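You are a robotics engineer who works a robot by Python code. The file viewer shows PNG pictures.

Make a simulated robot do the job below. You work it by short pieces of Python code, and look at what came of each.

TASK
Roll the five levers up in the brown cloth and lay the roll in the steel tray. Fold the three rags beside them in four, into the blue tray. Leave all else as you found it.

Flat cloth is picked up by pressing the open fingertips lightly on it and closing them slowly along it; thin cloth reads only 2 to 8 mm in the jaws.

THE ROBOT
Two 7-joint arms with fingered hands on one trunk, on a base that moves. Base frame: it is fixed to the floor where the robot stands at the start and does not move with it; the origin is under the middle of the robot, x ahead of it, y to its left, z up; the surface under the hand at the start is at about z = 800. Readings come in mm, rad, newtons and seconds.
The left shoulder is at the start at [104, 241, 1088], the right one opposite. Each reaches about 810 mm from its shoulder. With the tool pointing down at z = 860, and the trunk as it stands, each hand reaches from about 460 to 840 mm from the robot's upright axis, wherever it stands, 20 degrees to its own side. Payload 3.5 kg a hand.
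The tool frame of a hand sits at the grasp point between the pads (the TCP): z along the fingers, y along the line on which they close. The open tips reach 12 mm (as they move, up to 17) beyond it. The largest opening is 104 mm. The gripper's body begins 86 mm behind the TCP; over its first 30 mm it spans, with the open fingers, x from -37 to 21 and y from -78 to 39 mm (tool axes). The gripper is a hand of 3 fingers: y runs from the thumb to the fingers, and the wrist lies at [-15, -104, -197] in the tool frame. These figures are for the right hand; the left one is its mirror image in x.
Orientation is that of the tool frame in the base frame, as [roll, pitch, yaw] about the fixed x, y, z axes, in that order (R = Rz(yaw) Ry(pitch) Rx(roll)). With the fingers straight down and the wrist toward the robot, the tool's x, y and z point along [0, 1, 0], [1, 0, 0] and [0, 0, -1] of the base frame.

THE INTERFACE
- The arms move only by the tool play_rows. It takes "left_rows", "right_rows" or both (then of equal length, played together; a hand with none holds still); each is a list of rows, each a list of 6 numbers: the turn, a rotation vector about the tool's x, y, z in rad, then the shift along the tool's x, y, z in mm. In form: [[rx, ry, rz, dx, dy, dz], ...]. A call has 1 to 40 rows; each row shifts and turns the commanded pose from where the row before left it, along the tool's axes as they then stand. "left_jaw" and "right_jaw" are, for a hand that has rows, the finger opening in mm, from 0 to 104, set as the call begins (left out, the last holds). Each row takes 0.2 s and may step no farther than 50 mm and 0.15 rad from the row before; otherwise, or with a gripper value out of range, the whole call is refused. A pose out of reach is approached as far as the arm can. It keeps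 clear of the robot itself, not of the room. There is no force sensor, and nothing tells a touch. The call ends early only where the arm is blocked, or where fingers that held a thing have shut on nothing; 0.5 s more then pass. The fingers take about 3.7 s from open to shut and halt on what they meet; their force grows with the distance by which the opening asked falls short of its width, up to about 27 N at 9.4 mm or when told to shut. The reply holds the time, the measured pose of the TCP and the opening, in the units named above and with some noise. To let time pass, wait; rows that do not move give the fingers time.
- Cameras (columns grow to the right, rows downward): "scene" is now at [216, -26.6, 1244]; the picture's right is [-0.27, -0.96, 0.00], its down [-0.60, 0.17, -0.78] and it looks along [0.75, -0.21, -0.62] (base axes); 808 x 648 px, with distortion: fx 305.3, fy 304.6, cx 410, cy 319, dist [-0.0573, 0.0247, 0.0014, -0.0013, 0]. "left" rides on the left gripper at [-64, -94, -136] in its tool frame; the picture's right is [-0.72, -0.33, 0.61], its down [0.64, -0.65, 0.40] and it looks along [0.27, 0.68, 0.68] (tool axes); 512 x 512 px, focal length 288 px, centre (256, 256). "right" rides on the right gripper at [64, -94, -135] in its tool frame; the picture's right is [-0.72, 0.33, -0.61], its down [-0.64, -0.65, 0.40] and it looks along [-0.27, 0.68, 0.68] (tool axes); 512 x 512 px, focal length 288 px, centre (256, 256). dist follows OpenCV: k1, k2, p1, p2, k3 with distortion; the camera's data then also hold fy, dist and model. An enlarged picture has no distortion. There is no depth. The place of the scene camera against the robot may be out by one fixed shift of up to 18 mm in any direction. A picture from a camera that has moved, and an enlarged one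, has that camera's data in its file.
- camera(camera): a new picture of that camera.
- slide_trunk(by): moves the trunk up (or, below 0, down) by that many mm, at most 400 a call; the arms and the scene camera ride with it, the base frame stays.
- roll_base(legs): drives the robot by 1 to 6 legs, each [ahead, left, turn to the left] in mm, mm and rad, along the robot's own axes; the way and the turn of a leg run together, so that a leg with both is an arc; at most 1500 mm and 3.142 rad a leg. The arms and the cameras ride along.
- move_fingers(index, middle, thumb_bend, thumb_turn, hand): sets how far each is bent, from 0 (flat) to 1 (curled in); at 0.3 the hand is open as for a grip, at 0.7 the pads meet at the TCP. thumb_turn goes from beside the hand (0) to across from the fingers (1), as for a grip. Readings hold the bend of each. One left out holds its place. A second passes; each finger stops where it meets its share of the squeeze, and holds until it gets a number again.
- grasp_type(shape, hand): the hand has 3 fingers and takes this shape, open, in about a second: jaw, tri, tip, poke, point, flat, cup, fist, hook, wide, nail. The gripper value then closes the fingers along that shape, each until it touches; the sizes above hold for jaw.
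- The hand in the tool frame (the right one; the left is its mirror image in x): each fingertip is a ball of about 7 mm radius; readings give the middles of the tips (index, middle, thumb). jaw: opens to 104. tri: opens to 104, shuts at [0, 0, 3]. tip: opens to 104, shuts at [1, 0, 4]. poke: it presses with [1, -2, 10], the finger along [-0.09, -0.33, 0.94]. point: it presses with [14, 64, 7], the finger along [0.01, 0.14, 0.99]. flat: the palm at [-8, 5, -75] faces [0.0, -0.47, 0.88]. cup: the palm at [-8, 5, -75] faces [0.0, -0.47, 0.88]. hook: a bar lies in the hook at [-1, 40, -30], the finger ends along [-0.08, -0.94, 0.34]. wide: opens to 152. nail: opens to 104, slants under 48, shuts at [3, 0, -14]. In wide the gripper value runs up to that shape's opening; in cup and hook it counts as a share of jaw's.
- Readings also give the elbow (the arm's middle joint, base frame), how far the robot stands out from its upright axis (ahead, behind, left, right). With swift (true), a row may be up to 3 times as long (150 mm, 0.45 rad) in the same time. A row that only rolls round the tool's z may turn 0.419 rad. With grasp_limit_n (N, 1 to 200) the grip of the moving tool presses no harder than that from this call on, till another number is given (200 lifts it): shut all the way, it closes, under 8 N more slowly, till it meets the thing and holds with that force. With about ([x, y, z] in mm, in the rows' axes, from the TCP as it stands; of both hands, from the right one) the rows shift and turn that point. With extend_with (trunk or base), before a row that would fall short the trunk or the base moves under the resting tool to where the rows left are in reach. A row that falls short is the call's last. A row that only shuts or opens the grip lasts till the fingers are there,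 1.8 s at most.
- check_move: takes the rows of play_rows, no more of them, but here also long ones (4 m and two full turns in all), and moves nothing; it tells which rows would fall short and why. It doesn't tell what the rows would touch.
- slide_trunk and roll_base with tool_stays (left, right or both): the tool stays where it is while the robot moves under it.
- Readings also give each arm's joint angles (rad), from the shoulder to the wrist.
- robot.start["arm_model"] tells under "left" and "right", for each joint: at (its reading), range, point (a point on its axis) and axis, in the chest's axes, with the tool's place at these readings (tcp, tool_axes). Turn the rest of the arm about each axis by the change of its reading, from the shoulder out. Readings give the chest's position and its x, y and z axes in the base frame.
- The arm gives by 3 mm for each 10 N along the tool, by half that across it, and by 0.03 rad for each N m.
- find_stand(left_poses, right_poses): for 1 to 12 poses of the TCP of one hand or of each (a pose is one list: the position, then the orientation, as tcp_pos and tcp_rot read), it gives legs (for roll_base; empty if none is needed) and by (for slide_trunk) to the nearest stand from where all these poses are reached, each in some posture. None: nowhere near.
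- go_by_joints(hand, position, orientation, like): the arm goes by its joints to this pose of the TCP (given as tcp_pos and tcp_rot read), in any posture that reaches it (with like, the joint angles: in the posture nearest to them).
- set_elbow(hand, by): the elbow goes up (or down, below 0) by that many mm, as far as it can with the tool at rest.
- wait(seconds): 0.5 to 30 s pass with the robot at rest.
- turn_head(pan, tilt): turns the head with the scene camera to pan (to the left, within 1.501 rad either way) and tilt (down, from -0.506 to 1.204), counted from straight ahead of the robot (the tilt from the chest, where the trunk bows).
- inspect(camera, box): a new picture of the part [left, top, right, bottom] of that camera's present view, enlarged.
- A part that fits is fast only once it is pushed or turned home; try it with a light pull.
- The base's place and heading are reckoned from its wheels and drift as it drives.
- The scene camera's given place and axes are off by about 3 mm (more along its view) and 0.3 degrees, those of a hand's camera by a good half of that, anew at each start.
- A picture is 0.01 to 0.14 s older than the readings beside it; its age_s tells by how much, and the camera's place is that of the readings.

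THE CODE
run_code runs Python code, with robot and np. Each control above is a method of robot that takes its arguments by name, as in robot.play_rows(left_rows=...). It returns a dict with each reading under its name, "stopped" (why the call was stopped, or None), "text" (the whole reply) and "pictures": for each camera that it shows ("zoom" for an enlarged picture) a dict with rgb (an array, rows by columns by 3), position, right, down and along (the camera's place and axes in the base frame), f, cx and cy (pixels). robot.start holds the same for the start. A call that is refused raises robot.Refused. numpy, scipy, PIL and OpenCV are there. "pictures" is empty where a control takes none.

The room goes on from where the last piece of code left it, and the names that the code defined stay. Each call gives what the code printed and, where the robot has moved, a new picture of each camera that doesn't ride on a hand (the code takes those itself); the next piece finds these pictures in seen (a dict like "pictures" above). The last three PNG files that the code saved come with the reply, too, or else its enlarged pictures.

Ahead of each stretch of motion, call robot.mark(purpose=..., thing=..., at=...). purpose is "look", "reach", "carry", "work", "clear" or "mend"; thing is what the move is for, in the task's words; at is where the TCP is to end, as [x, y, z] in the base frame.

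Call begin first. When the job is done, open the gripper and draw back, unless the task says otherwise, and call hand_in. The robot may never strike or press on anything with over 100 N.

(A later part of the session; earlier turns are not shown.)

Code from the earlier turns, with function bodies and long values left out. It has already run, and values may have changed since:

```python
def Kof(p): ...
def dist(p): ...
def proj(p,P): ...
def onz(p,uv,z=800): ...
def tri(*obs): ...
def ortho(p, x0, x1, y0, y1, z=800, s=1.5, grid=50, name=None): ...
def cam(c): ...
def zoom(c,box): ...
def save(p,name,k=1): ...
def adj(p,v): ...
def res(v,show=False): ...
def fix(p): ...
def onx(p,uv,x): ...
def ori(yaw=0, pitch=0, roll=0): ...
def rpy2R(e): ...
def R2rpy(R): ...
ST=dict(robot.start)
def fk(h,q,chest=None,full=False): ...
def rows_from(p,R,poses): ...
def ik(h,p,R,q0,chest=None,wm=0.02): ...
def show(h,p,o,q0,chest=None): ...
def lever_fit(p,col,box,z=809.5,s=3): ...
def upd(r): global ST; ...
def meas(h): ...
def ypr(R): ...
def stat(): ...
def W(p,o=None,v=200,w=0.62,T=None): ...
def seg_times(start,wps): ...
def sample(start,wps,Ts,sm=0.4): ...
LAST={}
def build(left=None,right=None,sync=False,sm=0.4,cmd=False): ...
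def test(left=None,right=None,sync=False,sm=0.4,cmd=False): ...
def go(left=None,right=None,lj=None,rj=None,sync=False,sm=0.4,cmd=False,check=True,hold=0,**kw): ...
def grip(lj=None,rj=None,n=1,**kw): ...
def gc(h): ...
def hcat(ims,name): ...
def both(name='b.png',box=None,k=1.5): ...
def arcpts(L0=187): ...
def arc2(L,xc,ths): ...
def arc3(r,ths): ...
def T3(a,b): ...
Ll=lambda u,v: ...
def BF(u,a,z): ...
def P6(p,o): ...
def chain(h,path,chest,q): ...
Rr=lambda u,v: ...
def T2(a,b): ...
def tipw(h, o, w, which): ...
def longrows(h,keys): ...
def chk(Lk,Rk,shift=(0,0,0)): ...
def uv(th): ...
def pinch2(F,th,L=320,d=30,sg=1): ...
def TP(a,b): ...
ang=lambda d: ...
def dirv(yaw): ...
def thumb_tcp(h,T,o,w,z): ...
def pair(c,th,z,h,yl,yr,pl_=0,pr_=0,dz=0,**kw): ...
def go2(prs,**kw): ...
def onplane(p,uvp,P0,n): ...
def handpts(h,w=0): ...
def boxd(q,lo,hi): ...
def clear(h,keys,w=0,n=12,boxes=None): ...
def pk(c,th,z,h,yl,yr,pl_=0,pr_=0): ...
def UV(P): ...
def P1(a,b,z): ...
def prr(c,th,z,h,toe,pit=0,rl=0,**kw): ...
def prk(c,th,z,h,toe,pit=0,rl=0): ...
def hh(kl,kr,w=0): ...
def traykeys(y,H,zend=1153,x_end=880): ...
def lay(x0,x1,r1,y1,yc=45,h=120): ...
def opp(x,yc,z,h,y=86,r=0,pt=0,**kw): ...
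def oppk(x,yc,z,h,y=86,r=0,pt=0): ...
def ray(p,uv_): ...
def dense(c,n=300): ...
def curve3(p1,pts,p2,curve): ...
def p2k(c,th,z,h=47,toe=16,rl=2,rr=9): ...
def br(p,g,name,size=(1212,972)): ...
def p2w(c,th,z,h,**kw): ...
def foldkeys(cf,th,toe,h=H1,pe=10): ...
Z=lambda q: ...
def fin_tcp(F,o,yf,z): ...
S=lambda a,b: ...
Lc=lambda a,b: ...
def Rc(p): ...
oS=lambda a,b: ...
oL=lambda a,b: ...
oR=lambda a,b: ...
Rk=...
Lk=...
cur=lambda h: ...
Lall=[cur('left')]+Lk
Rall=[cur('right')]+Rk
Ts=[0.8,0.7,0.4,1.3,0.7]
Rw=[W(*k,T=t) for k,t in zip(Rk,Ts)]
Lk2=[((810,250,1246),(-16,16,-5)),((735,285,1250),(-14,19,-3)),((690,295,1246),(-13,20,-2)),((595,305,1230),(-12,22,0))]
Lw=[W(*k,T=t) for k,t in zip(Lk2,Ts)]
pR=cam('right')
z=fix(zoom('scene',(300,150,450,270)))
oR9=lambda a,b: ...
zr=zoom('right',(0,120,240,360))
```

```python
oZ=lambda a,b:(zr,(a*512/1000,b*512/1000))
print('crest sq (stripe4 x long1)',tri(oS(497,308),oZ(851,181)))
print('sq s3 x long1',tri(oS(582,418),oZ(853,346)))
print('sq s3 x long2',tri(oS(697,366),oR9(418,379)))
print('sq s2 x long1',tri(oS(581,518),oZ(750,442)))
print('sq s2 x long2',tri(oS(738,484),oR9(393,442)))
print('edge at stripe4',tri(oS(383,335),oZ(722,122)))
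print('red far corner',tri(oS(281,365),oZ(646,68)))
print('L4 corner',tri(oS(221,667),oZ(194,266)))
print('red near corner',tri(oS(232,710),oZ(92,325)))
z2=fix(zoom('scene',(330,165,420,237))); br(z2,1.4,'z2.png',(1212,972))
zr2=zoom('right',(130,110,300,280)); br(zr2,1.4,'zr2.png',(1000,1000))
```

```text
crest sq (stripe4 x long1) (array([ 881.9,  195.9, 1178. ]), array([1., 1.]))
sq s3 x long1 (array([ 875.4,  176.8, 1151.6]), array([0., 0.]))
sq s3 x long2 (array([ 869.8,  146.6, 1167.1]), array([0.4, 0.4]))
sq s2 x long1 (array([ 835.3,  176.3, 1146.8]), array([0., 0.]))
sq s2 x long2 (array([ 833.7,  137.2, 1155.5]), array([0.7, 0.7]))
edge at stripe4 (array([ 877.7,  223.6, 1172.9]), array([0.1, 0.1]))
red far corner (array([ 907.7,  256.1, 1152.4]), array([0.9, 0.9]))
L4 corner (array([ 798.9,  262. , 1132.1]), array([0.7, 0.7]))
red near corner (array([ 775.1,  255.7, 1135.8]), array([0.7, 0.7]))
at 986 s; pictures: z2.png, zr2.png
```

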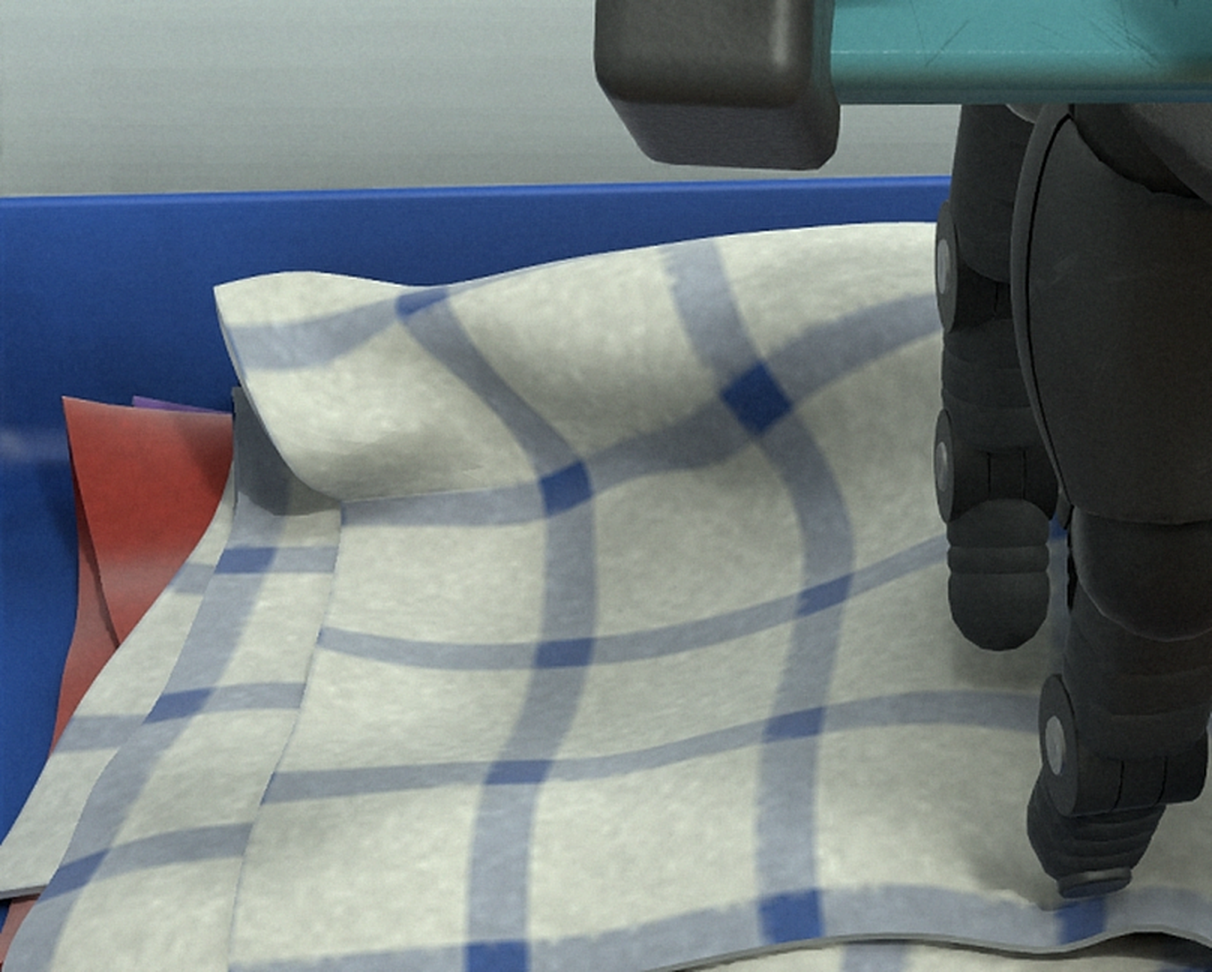

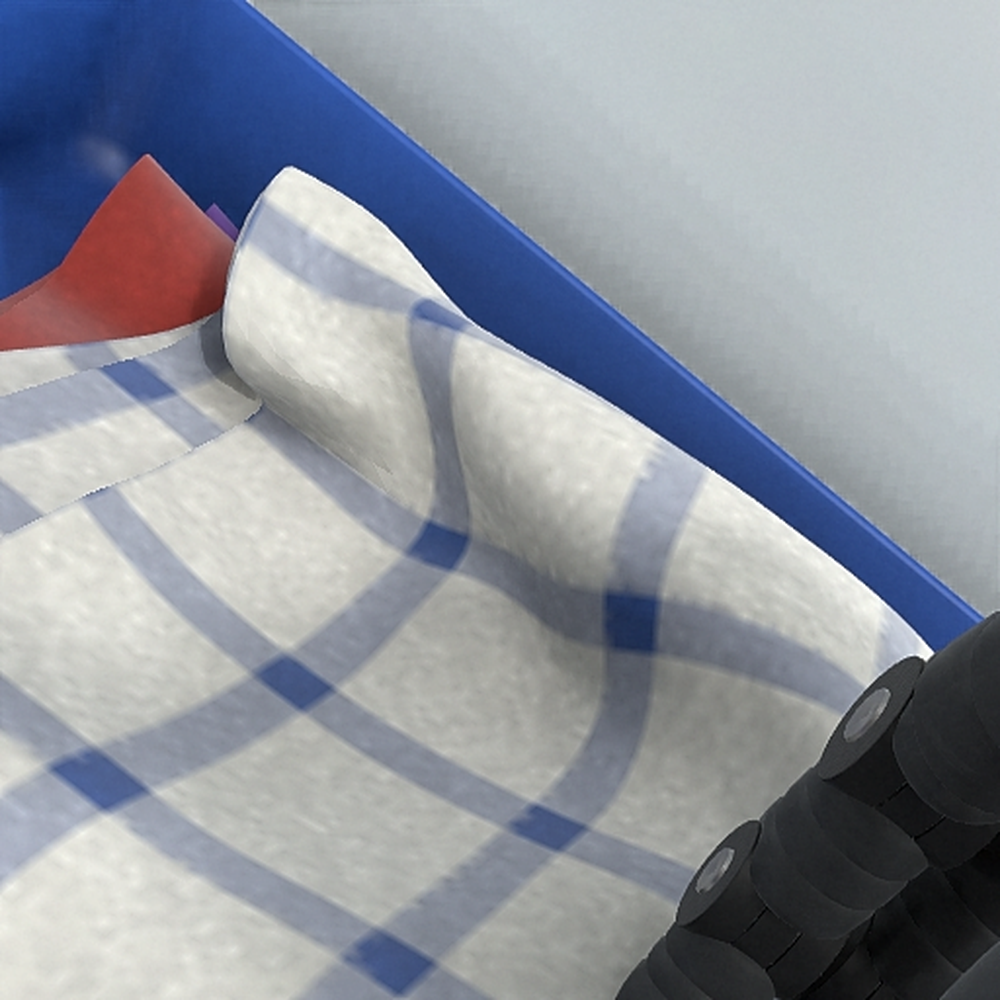

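```python
Rk=[((778,108,1196),(7,10,8)),((818,178,1196),(20,14,8)),((838,194,1178),(24,15,8)),((878,200,1178),(26,15,8)),((874,198,1222),(26,16,8))]
Rall=[cur('right')]+Rk
print(clear('right',Rall,30),[hh(cur('left'),k,30) for k in Rk])
Rw=[W(*k,T=t) for k,t in zip(Rk,(0.4,0.9,0.5,1.0,0.7))]
print(test(None,Rw,False,0.25,False))
k=Rk[3]; print(np.round([np.array(k[0])+ori(*k[1])@np.array(q) for q in ST['right_fingertips']]))
k=Rk[2]; print(np.round([np.array(k[0])+ori(*k[1])@np.array(q) for q in ST['right_fingertips']]))
```

```text
(6, 1, array([ 878.,  200., 1178.])) [131, 106, 110, 139, 143]
right hand would fall short: row 14, 15 (row 14: the arm is stretched; short by 9.0 mm and 0.0 rad; no clear posture reaches the last pose from here; it does with the base 100.0 mm ahead and 0.0 to the left; it does with the tool turned by [0.244, -0.454, -0.07] rad about the base axes; with extend_with the robot looks for a place from which the rows are in reach)
[[ 896.  215. 1181.]
 [ 903.  201. 1179.]
 [ 859.  191. 1169.]]
[[ 856.  209. 1181.]
 [ 863.  194. 1179.]
 [ 819.  186. 1169.]]
at 986 s; pictures: scene
```

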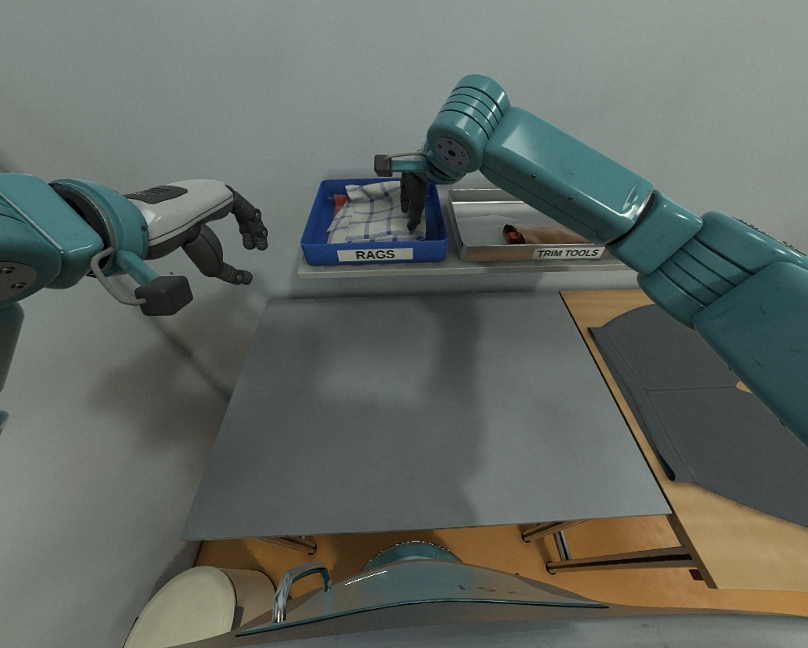

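```python
Rk=[((779,108,1197),(7,11,8)),((818,176,1198),(20,22,8)),((838,194,1178),(24,27,8)),((874,199,1177),(26,29,8)),((866,196,1222),(26,29,8))]
Rall=[cur('right')]+Rk
print(clear('right',Rall,30),[hh(cur('left'),k,30) for k in Rk])
Rw=[W(*k,T=t) for k,t in zip(Rk,(0.4,0.9,0.5,1.0,0.7))]
print(test(None,Rw,False,0.25,False))
for k in Rk[2:4]: print(np.round([np.array(k[0])+ori(*k[1])@np.array(q) for q in ST['right_fingertips']]))
for k in Rk[2:4]: print([ (np.round(np.array(k[0])+ori(*k[1])@q).tolist(),r_) for q,r_ in handpts('right',30)][12:])
```

```text
(12, 1, array([ 874.,  199., 1177.])) [131, 103, 108, 131, 126]
every row is in reach
[[ 855.  208. 1186.]
 [ 862.  194. 1183.]
 [ 821.  187. 1165.]]
[[ 891.  214. 1185.]
 [ 898.  199. 1183.]
 [ 858.  191. 1163.]]
[([684.0, 174.0, 1262.0], 22), ([775.0, 158.0, 1199.0], 15), ([799.0, 173.0, 1182.0], 13), ([761.0, 136.0, 1234.0], 24)]
[([718.0, 173.0, 1256.0], 22), ([812.0, 161.0, 1196.0], 15), ([836.0, 177.0, 1180.0], 13), ([797.0, 138.0, 1230.0], 24)]
at 986 s; pictures: scene
```

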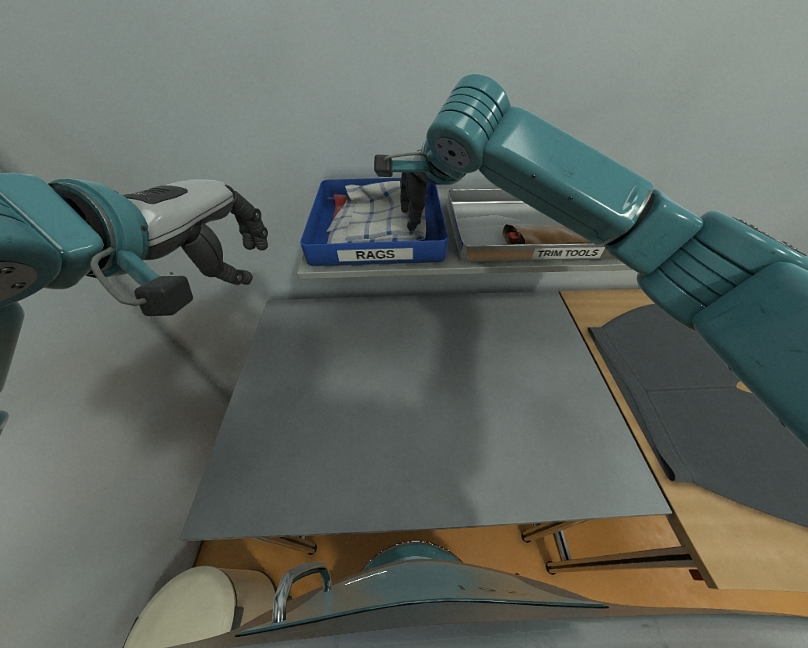

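```python
Rk=[((779,108,1197),(7,11,8)),((822,178,1196),(20,23,8)),((845,197,1175),(24,28,8)),((881,202,1175),(26,32,8)),((870,198,1220),(26,31,8))]
Rw=[W(*k,T=t) for k,t in zip(Rk,(0.4,0.9,0.5,1.0,0.7))]
t_=test(None,Rw,False,0.25,False); print(t_, clear('right',[cur('right')]+Rk,13))
if 'every row' in t_:
    robot.mark(purpose='work',thing='checked rag',at=[881,202,1175])
    r=go(right=Rw,rj=13,sm=0.25)
pR=cam('right'); z=fix(zoom('scene',(300,150,450,270)))
br(pR,1.4,'r.png',(900,900)); br(z,1.3,'z.png',(1212,972))
```

```text
every row is in reach (10, 1, array([ 881.,  202., 1175.]))
right at [ 869.5  197.3 1219.6] [26.  31.2  7.9] err [-0.5 -0.7 -0.4] w 12.1 tips [[6.3, 13.7, 3.7], [-11.2, 14.6, 4.2], [0.0, -14.3, 3.1]]
["right joints allow a turn about the tool's z of: [1.047, 0.0]"]
at 990 s; pictures: scene, r.png, z.png
```

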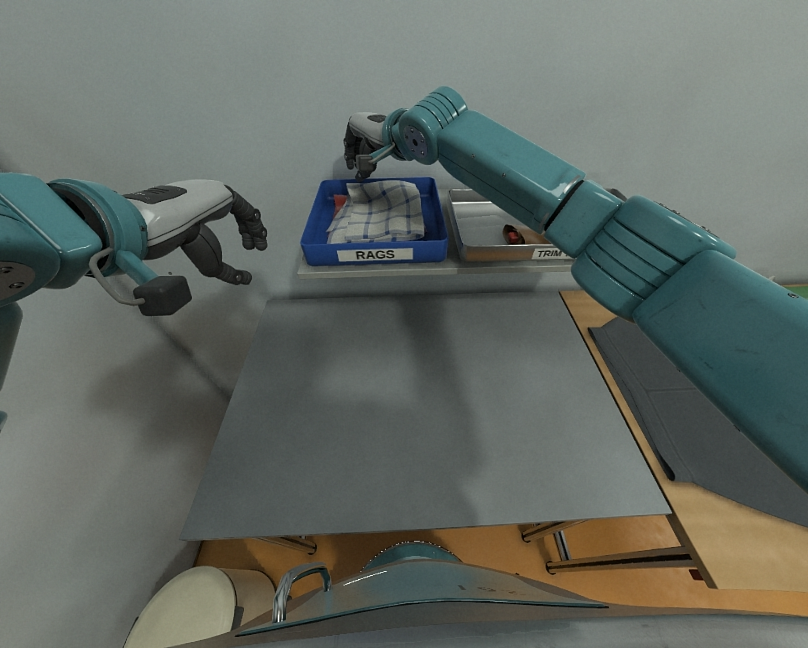

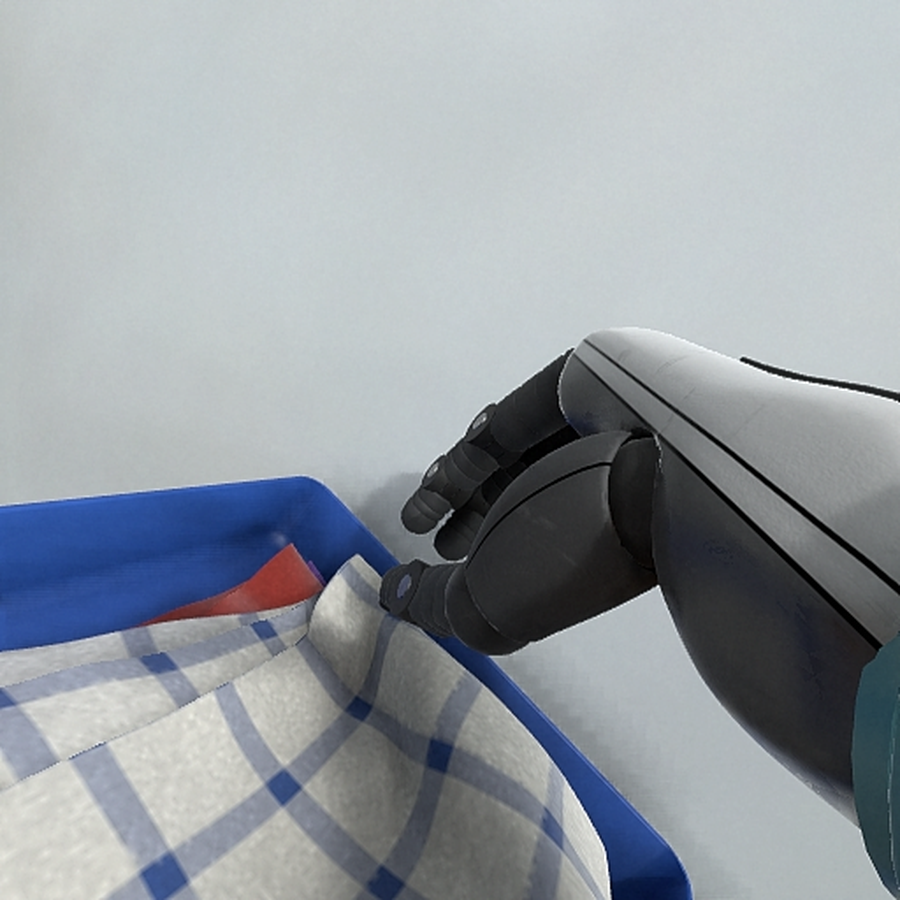

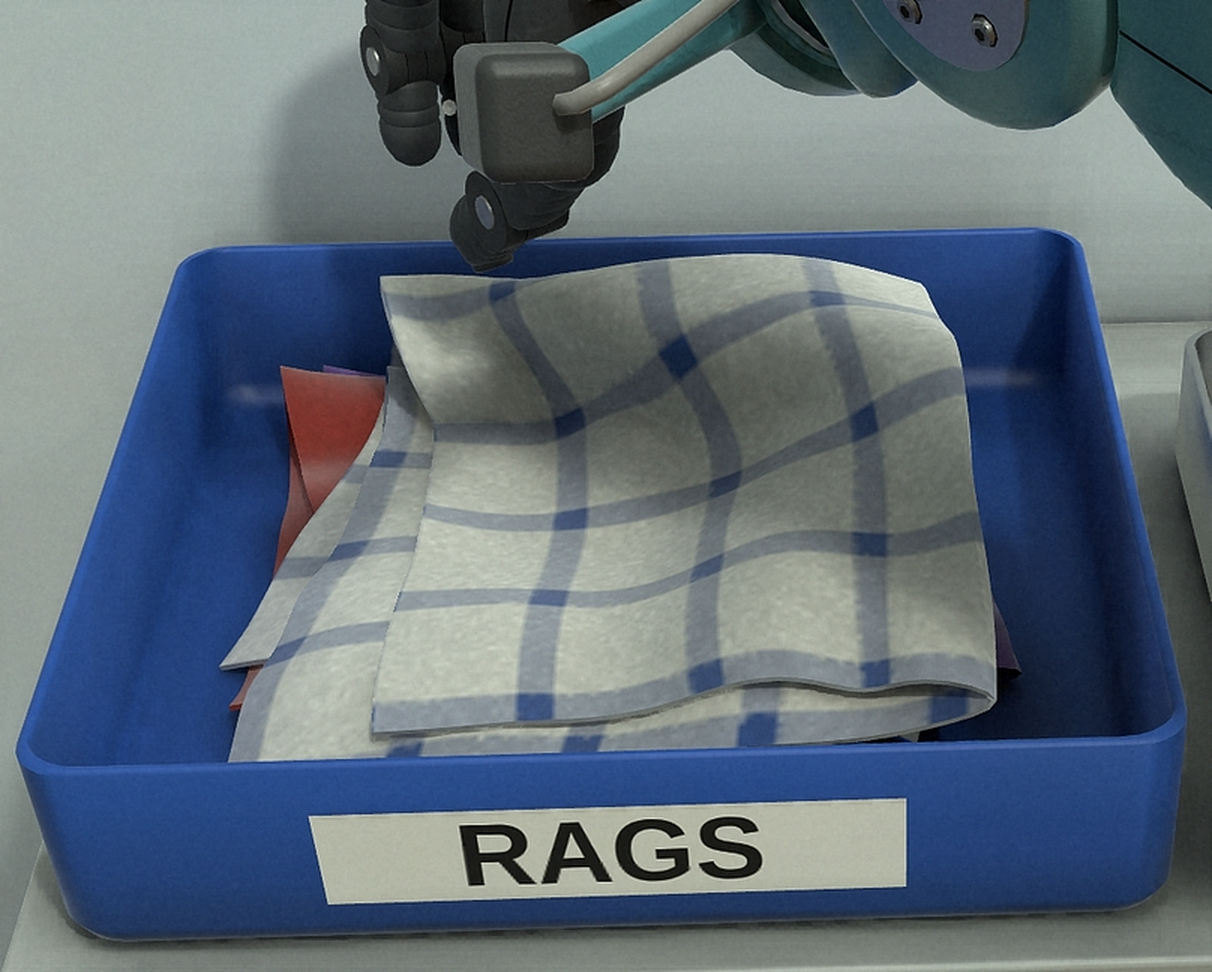

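```python
Rk=[((775,120,1250),(20,27,5)),((595,-55,1232),(12,22,0))]
print(clear('right',[cur('right')]+Rk,80),[hh(cur('left'),k,80) for k in Rk], clear('left',[cur('left'),cur('left')],80))
Rw=[W(*k,T=t) for k,t in zip(Rk,(0.9,1.5))]
Lw=[W(LAST['left'][0],LAST['left'][1],T=t) for t in(0.9,1.5)]
t_=test(Lw,Rw,True,0.4,True); print(t_)
if 'every row' in t_:
    robot.mark(purpose='clear',thing='checked rag',at=[595,-55,1232])
    r=go(left=Lw,right=Rw,lj=70,rj=70,sync=True,cmd=True)
z=fix(zoom('scene',(290,140,460,276))); br(z,1.3,'z.png',(1212,972))
z2=fix(zoom('scene',(435,130,685,330))); br(z2,1.3,'z2.png',(1212,972))
both('b.png')
```

```text
(39, 2, array([ 726.,   72., 1245.])) [140, 248] (81, 0, array([ 595.,  305., 1230.]))
every row is in reach
left at [ 595.5  305.9 1229.1] [-12.1  22.1   0.1] err [ 0.5  0.9 -0.9] w 69.3 tips [[-5.6, 41.1, 3.6], [11.1, 42.1, 4.5], [0.1, -42.8, 3.9]]
right at [ 594.7  -55.1 1233.1] [12.2 22.  -0.1] err [-0.3 -0.1  1.1] w 70.8 tips [[6.3, 43.2, 3.9], [-11.3, 42.0, 4.2], [-0.9, -41.3, 2.9]]
["left joints allow a turn about the tool's z of: [4.189, -1.571]", "right joints allow a turn about the tool's z of: [1.571, -4.189]"]
at 994 s; pictures: scene, z.png, z2.png, b.png
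```

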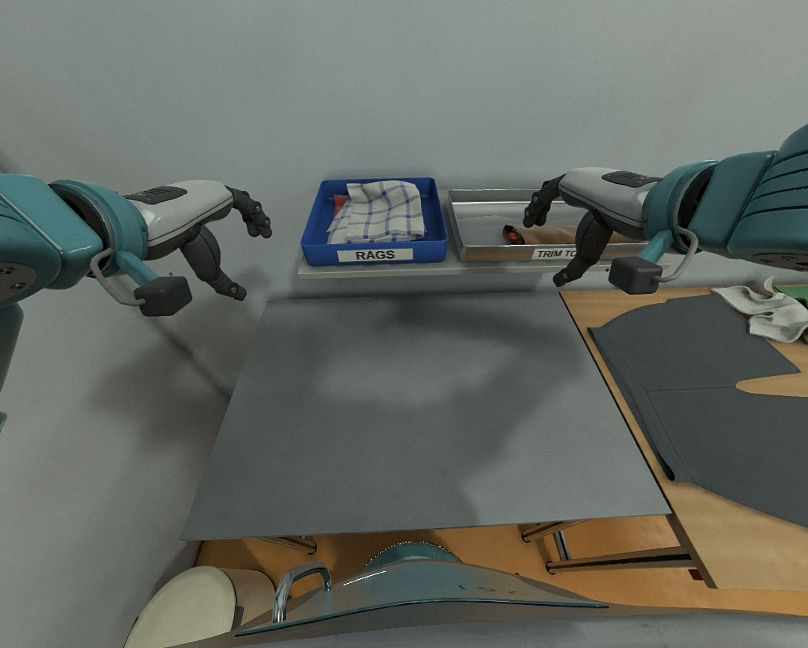

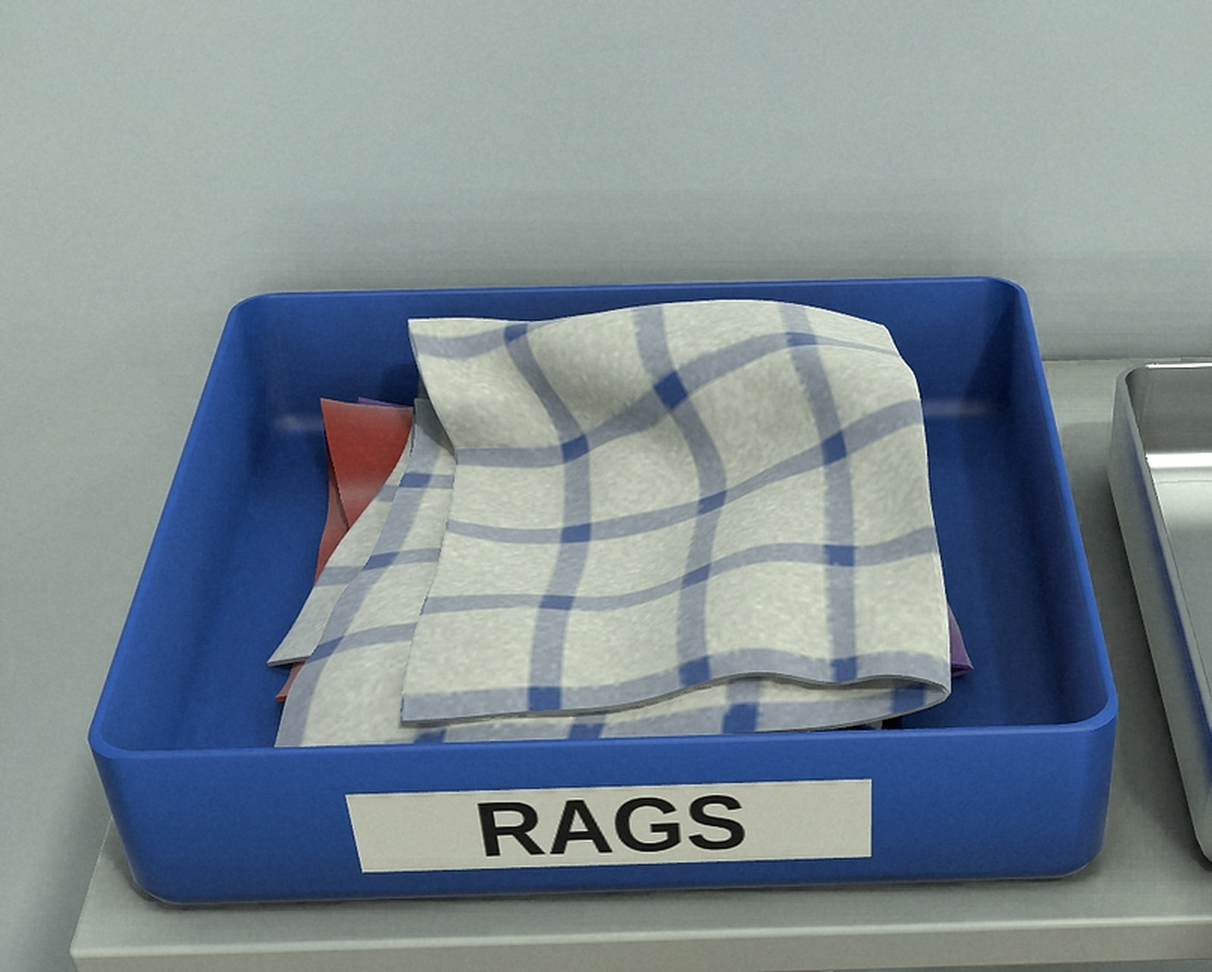

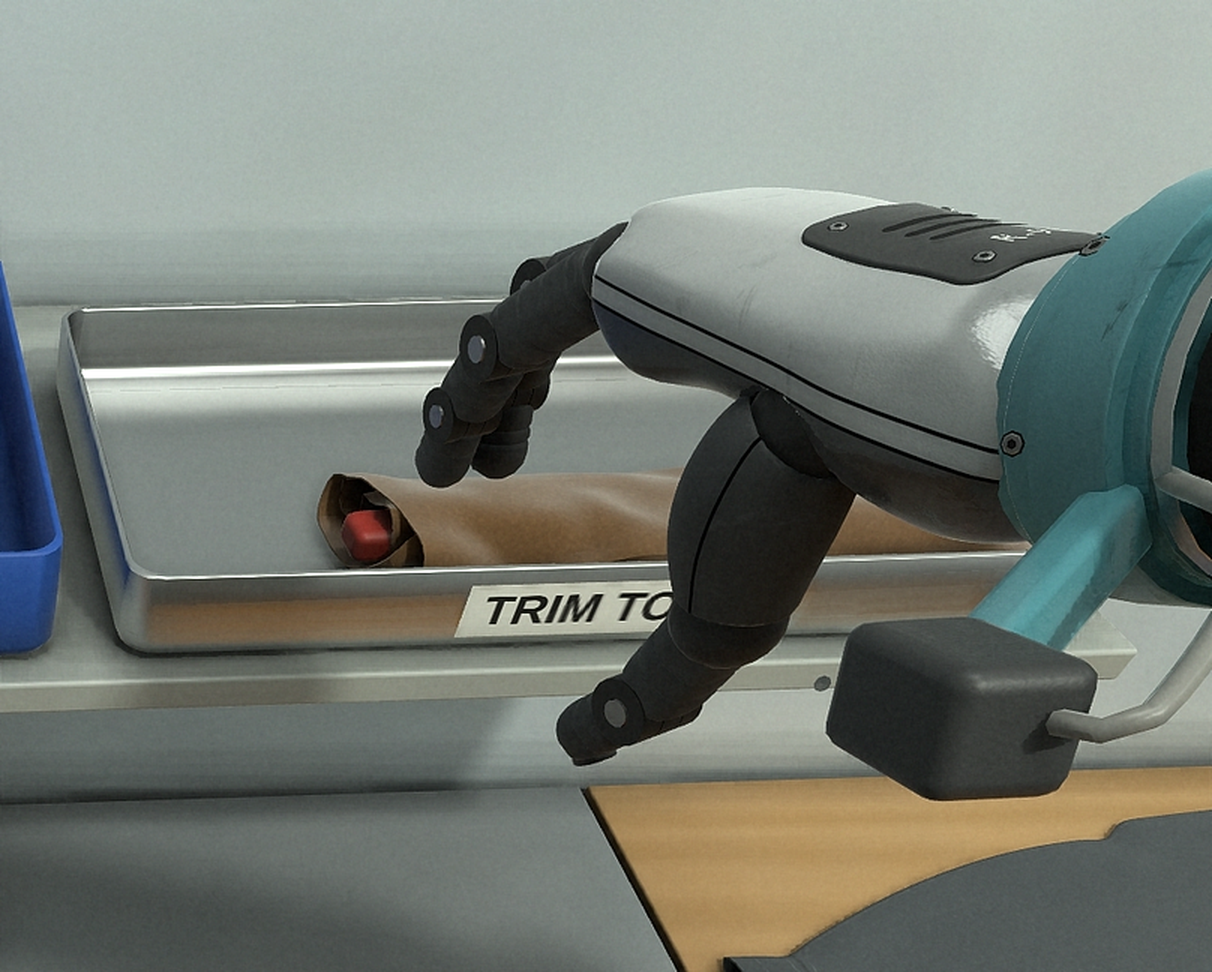

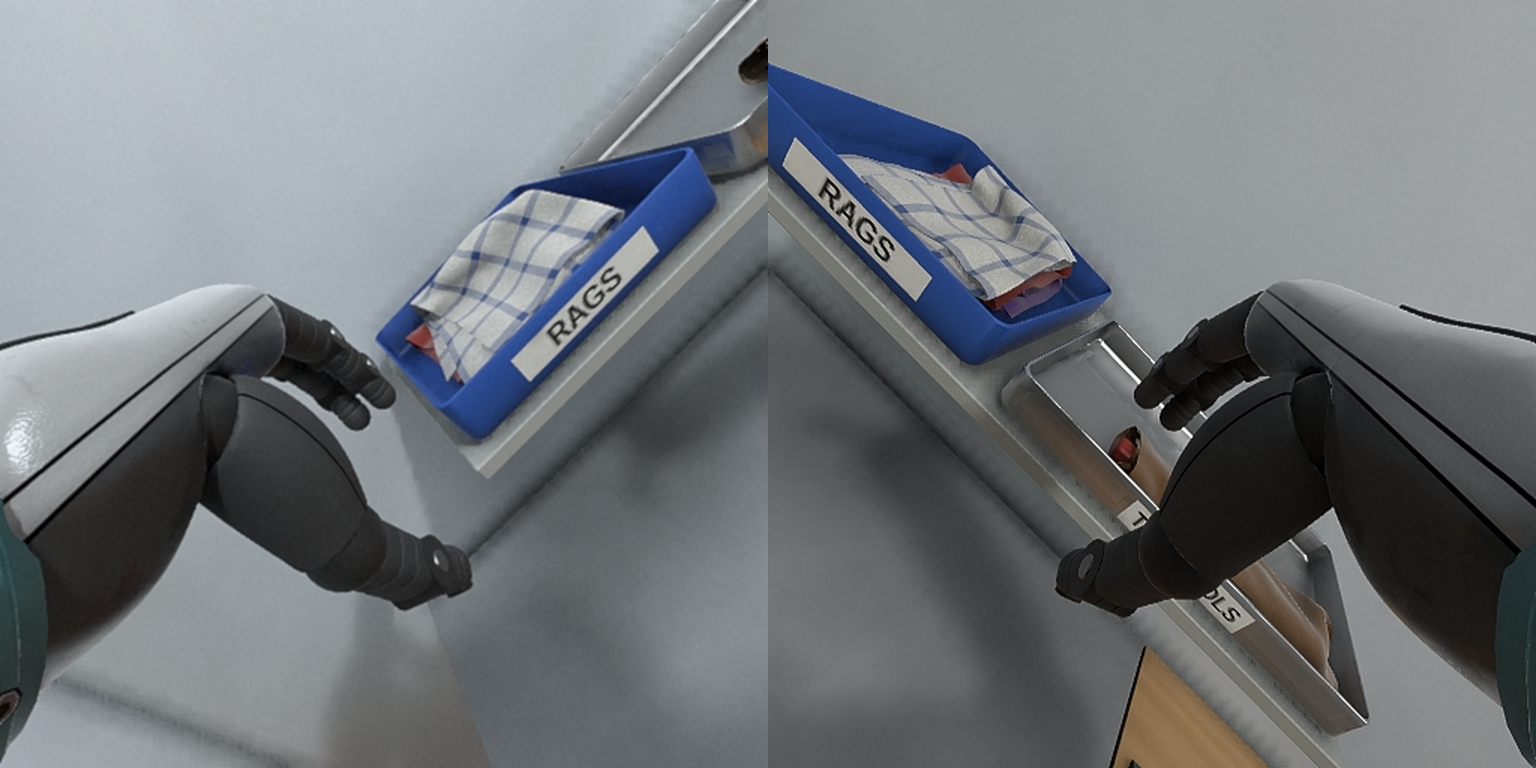

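```python
br(zoom('right',(30,70,230,270)),1.5,'a.png',(1000,1000))
br(zoom('right',(210,260,420,470)),1.7,'c.png',(1000,1000))
br(zoom('left',(240,90,480,330)),1.3,'d.png',(1000,1000))
stat()
```

```text
left [ 595.5  305.9 1229.1] [-12.1  22.1   0.1] w 69.3 tips [[-5.6, 41.1, 3.6], [11.1, 42.1, 4.5], [0.1, -42.8, 3.9]] q [0.923, 0.745, -0.452, 2.503, 0.716, -1.761, 0.81] elb [394.0, 557.0, 1181.0]
right [ 594.7  -55.1 1233.1] [12.2 22.  -0.1] w 70.8 tips [[6.3, 43.2, 3.9], [-11.3, 42.0, 4.2], [-0.9, -41.3, 2.9]] q [1.401, 1.025, -1.011, 2.501, 0.834, -1.485, 1.147] elb [379.0, -365.0, 1286.0]
t 993.7 base [160.2, 117.2, 0.001] chest [182.5, 120.7, 1311.7] [0.9983, 0.0009, -0.0585] trunk [-405.0, 349.0]
at 994 s; pictures: a.png, c.png, d.png
```

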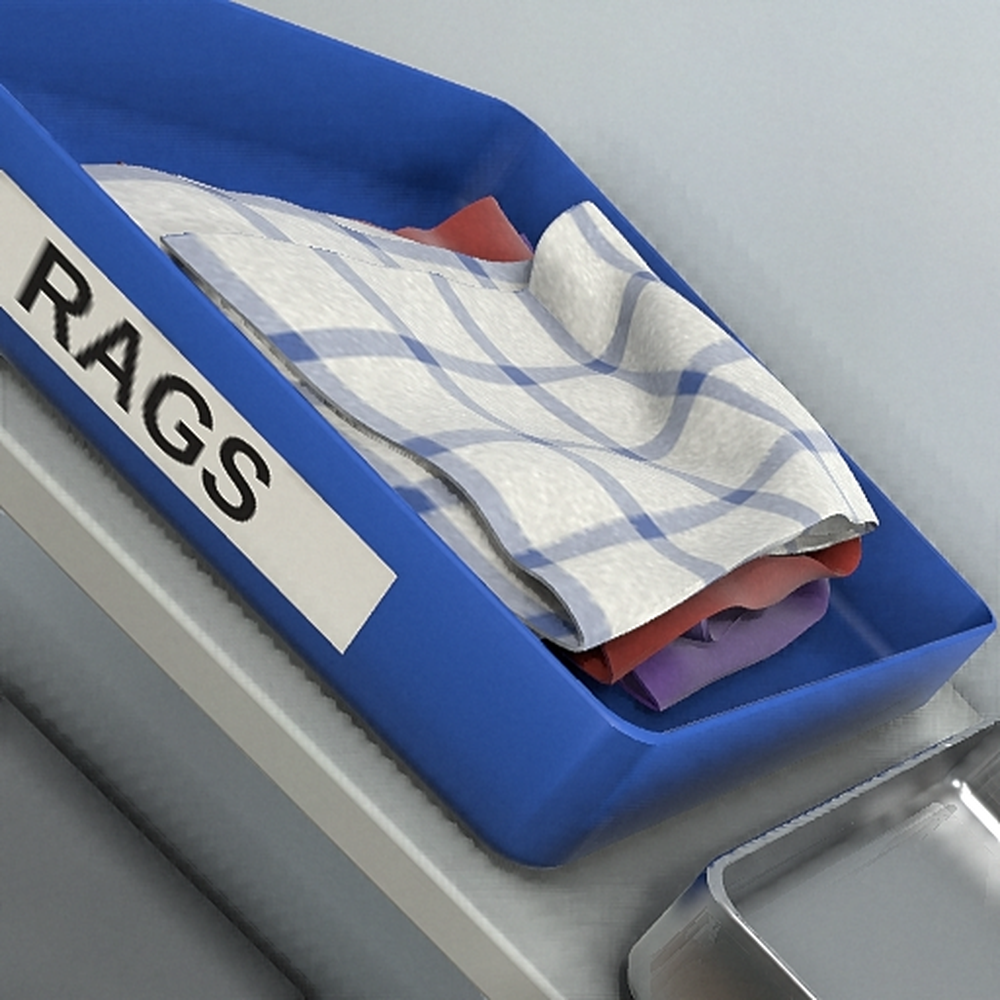

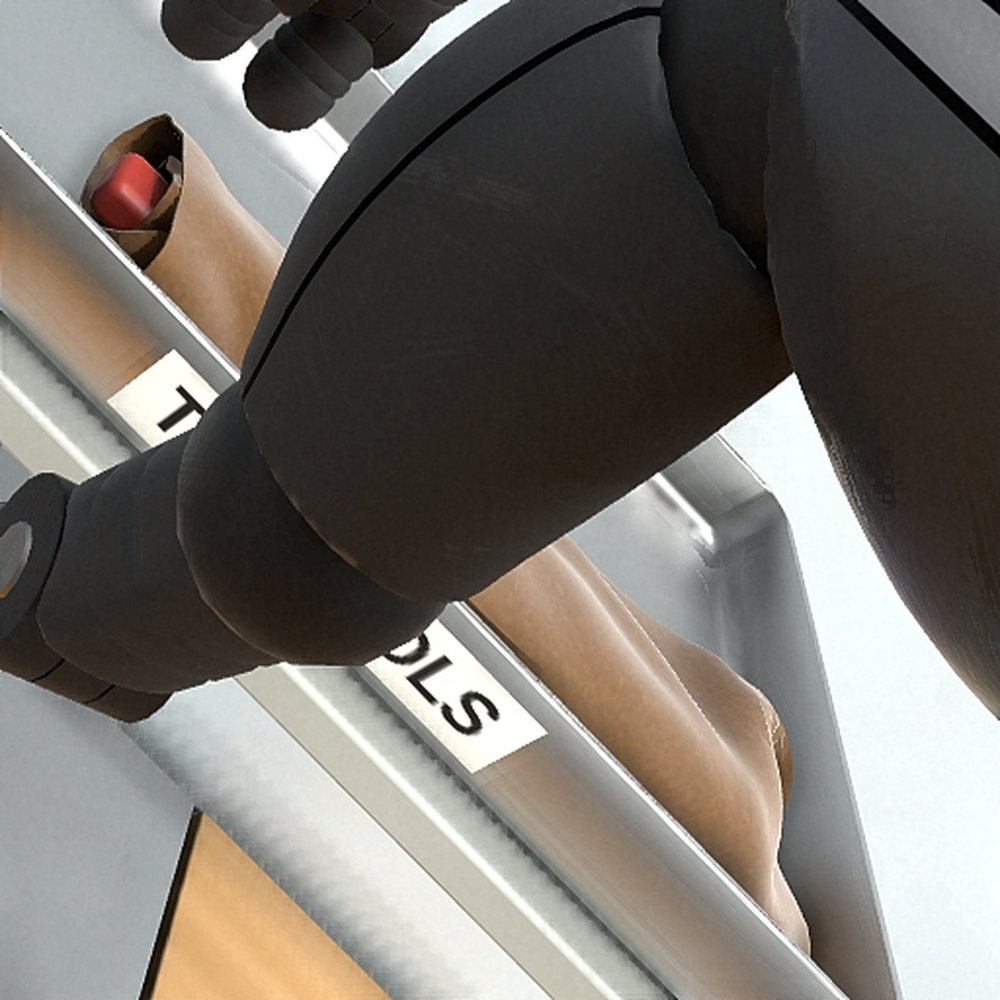

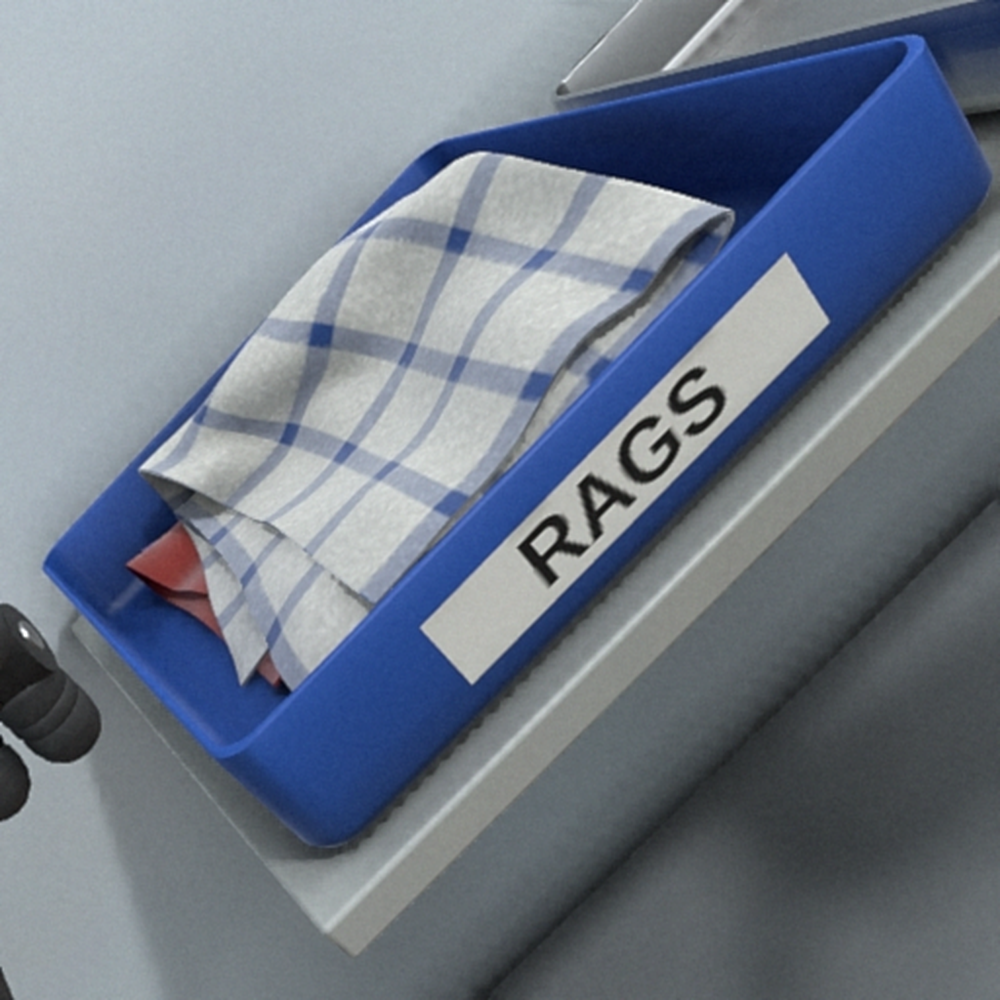

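Request:
hand_in()

```text
Handed in.
```

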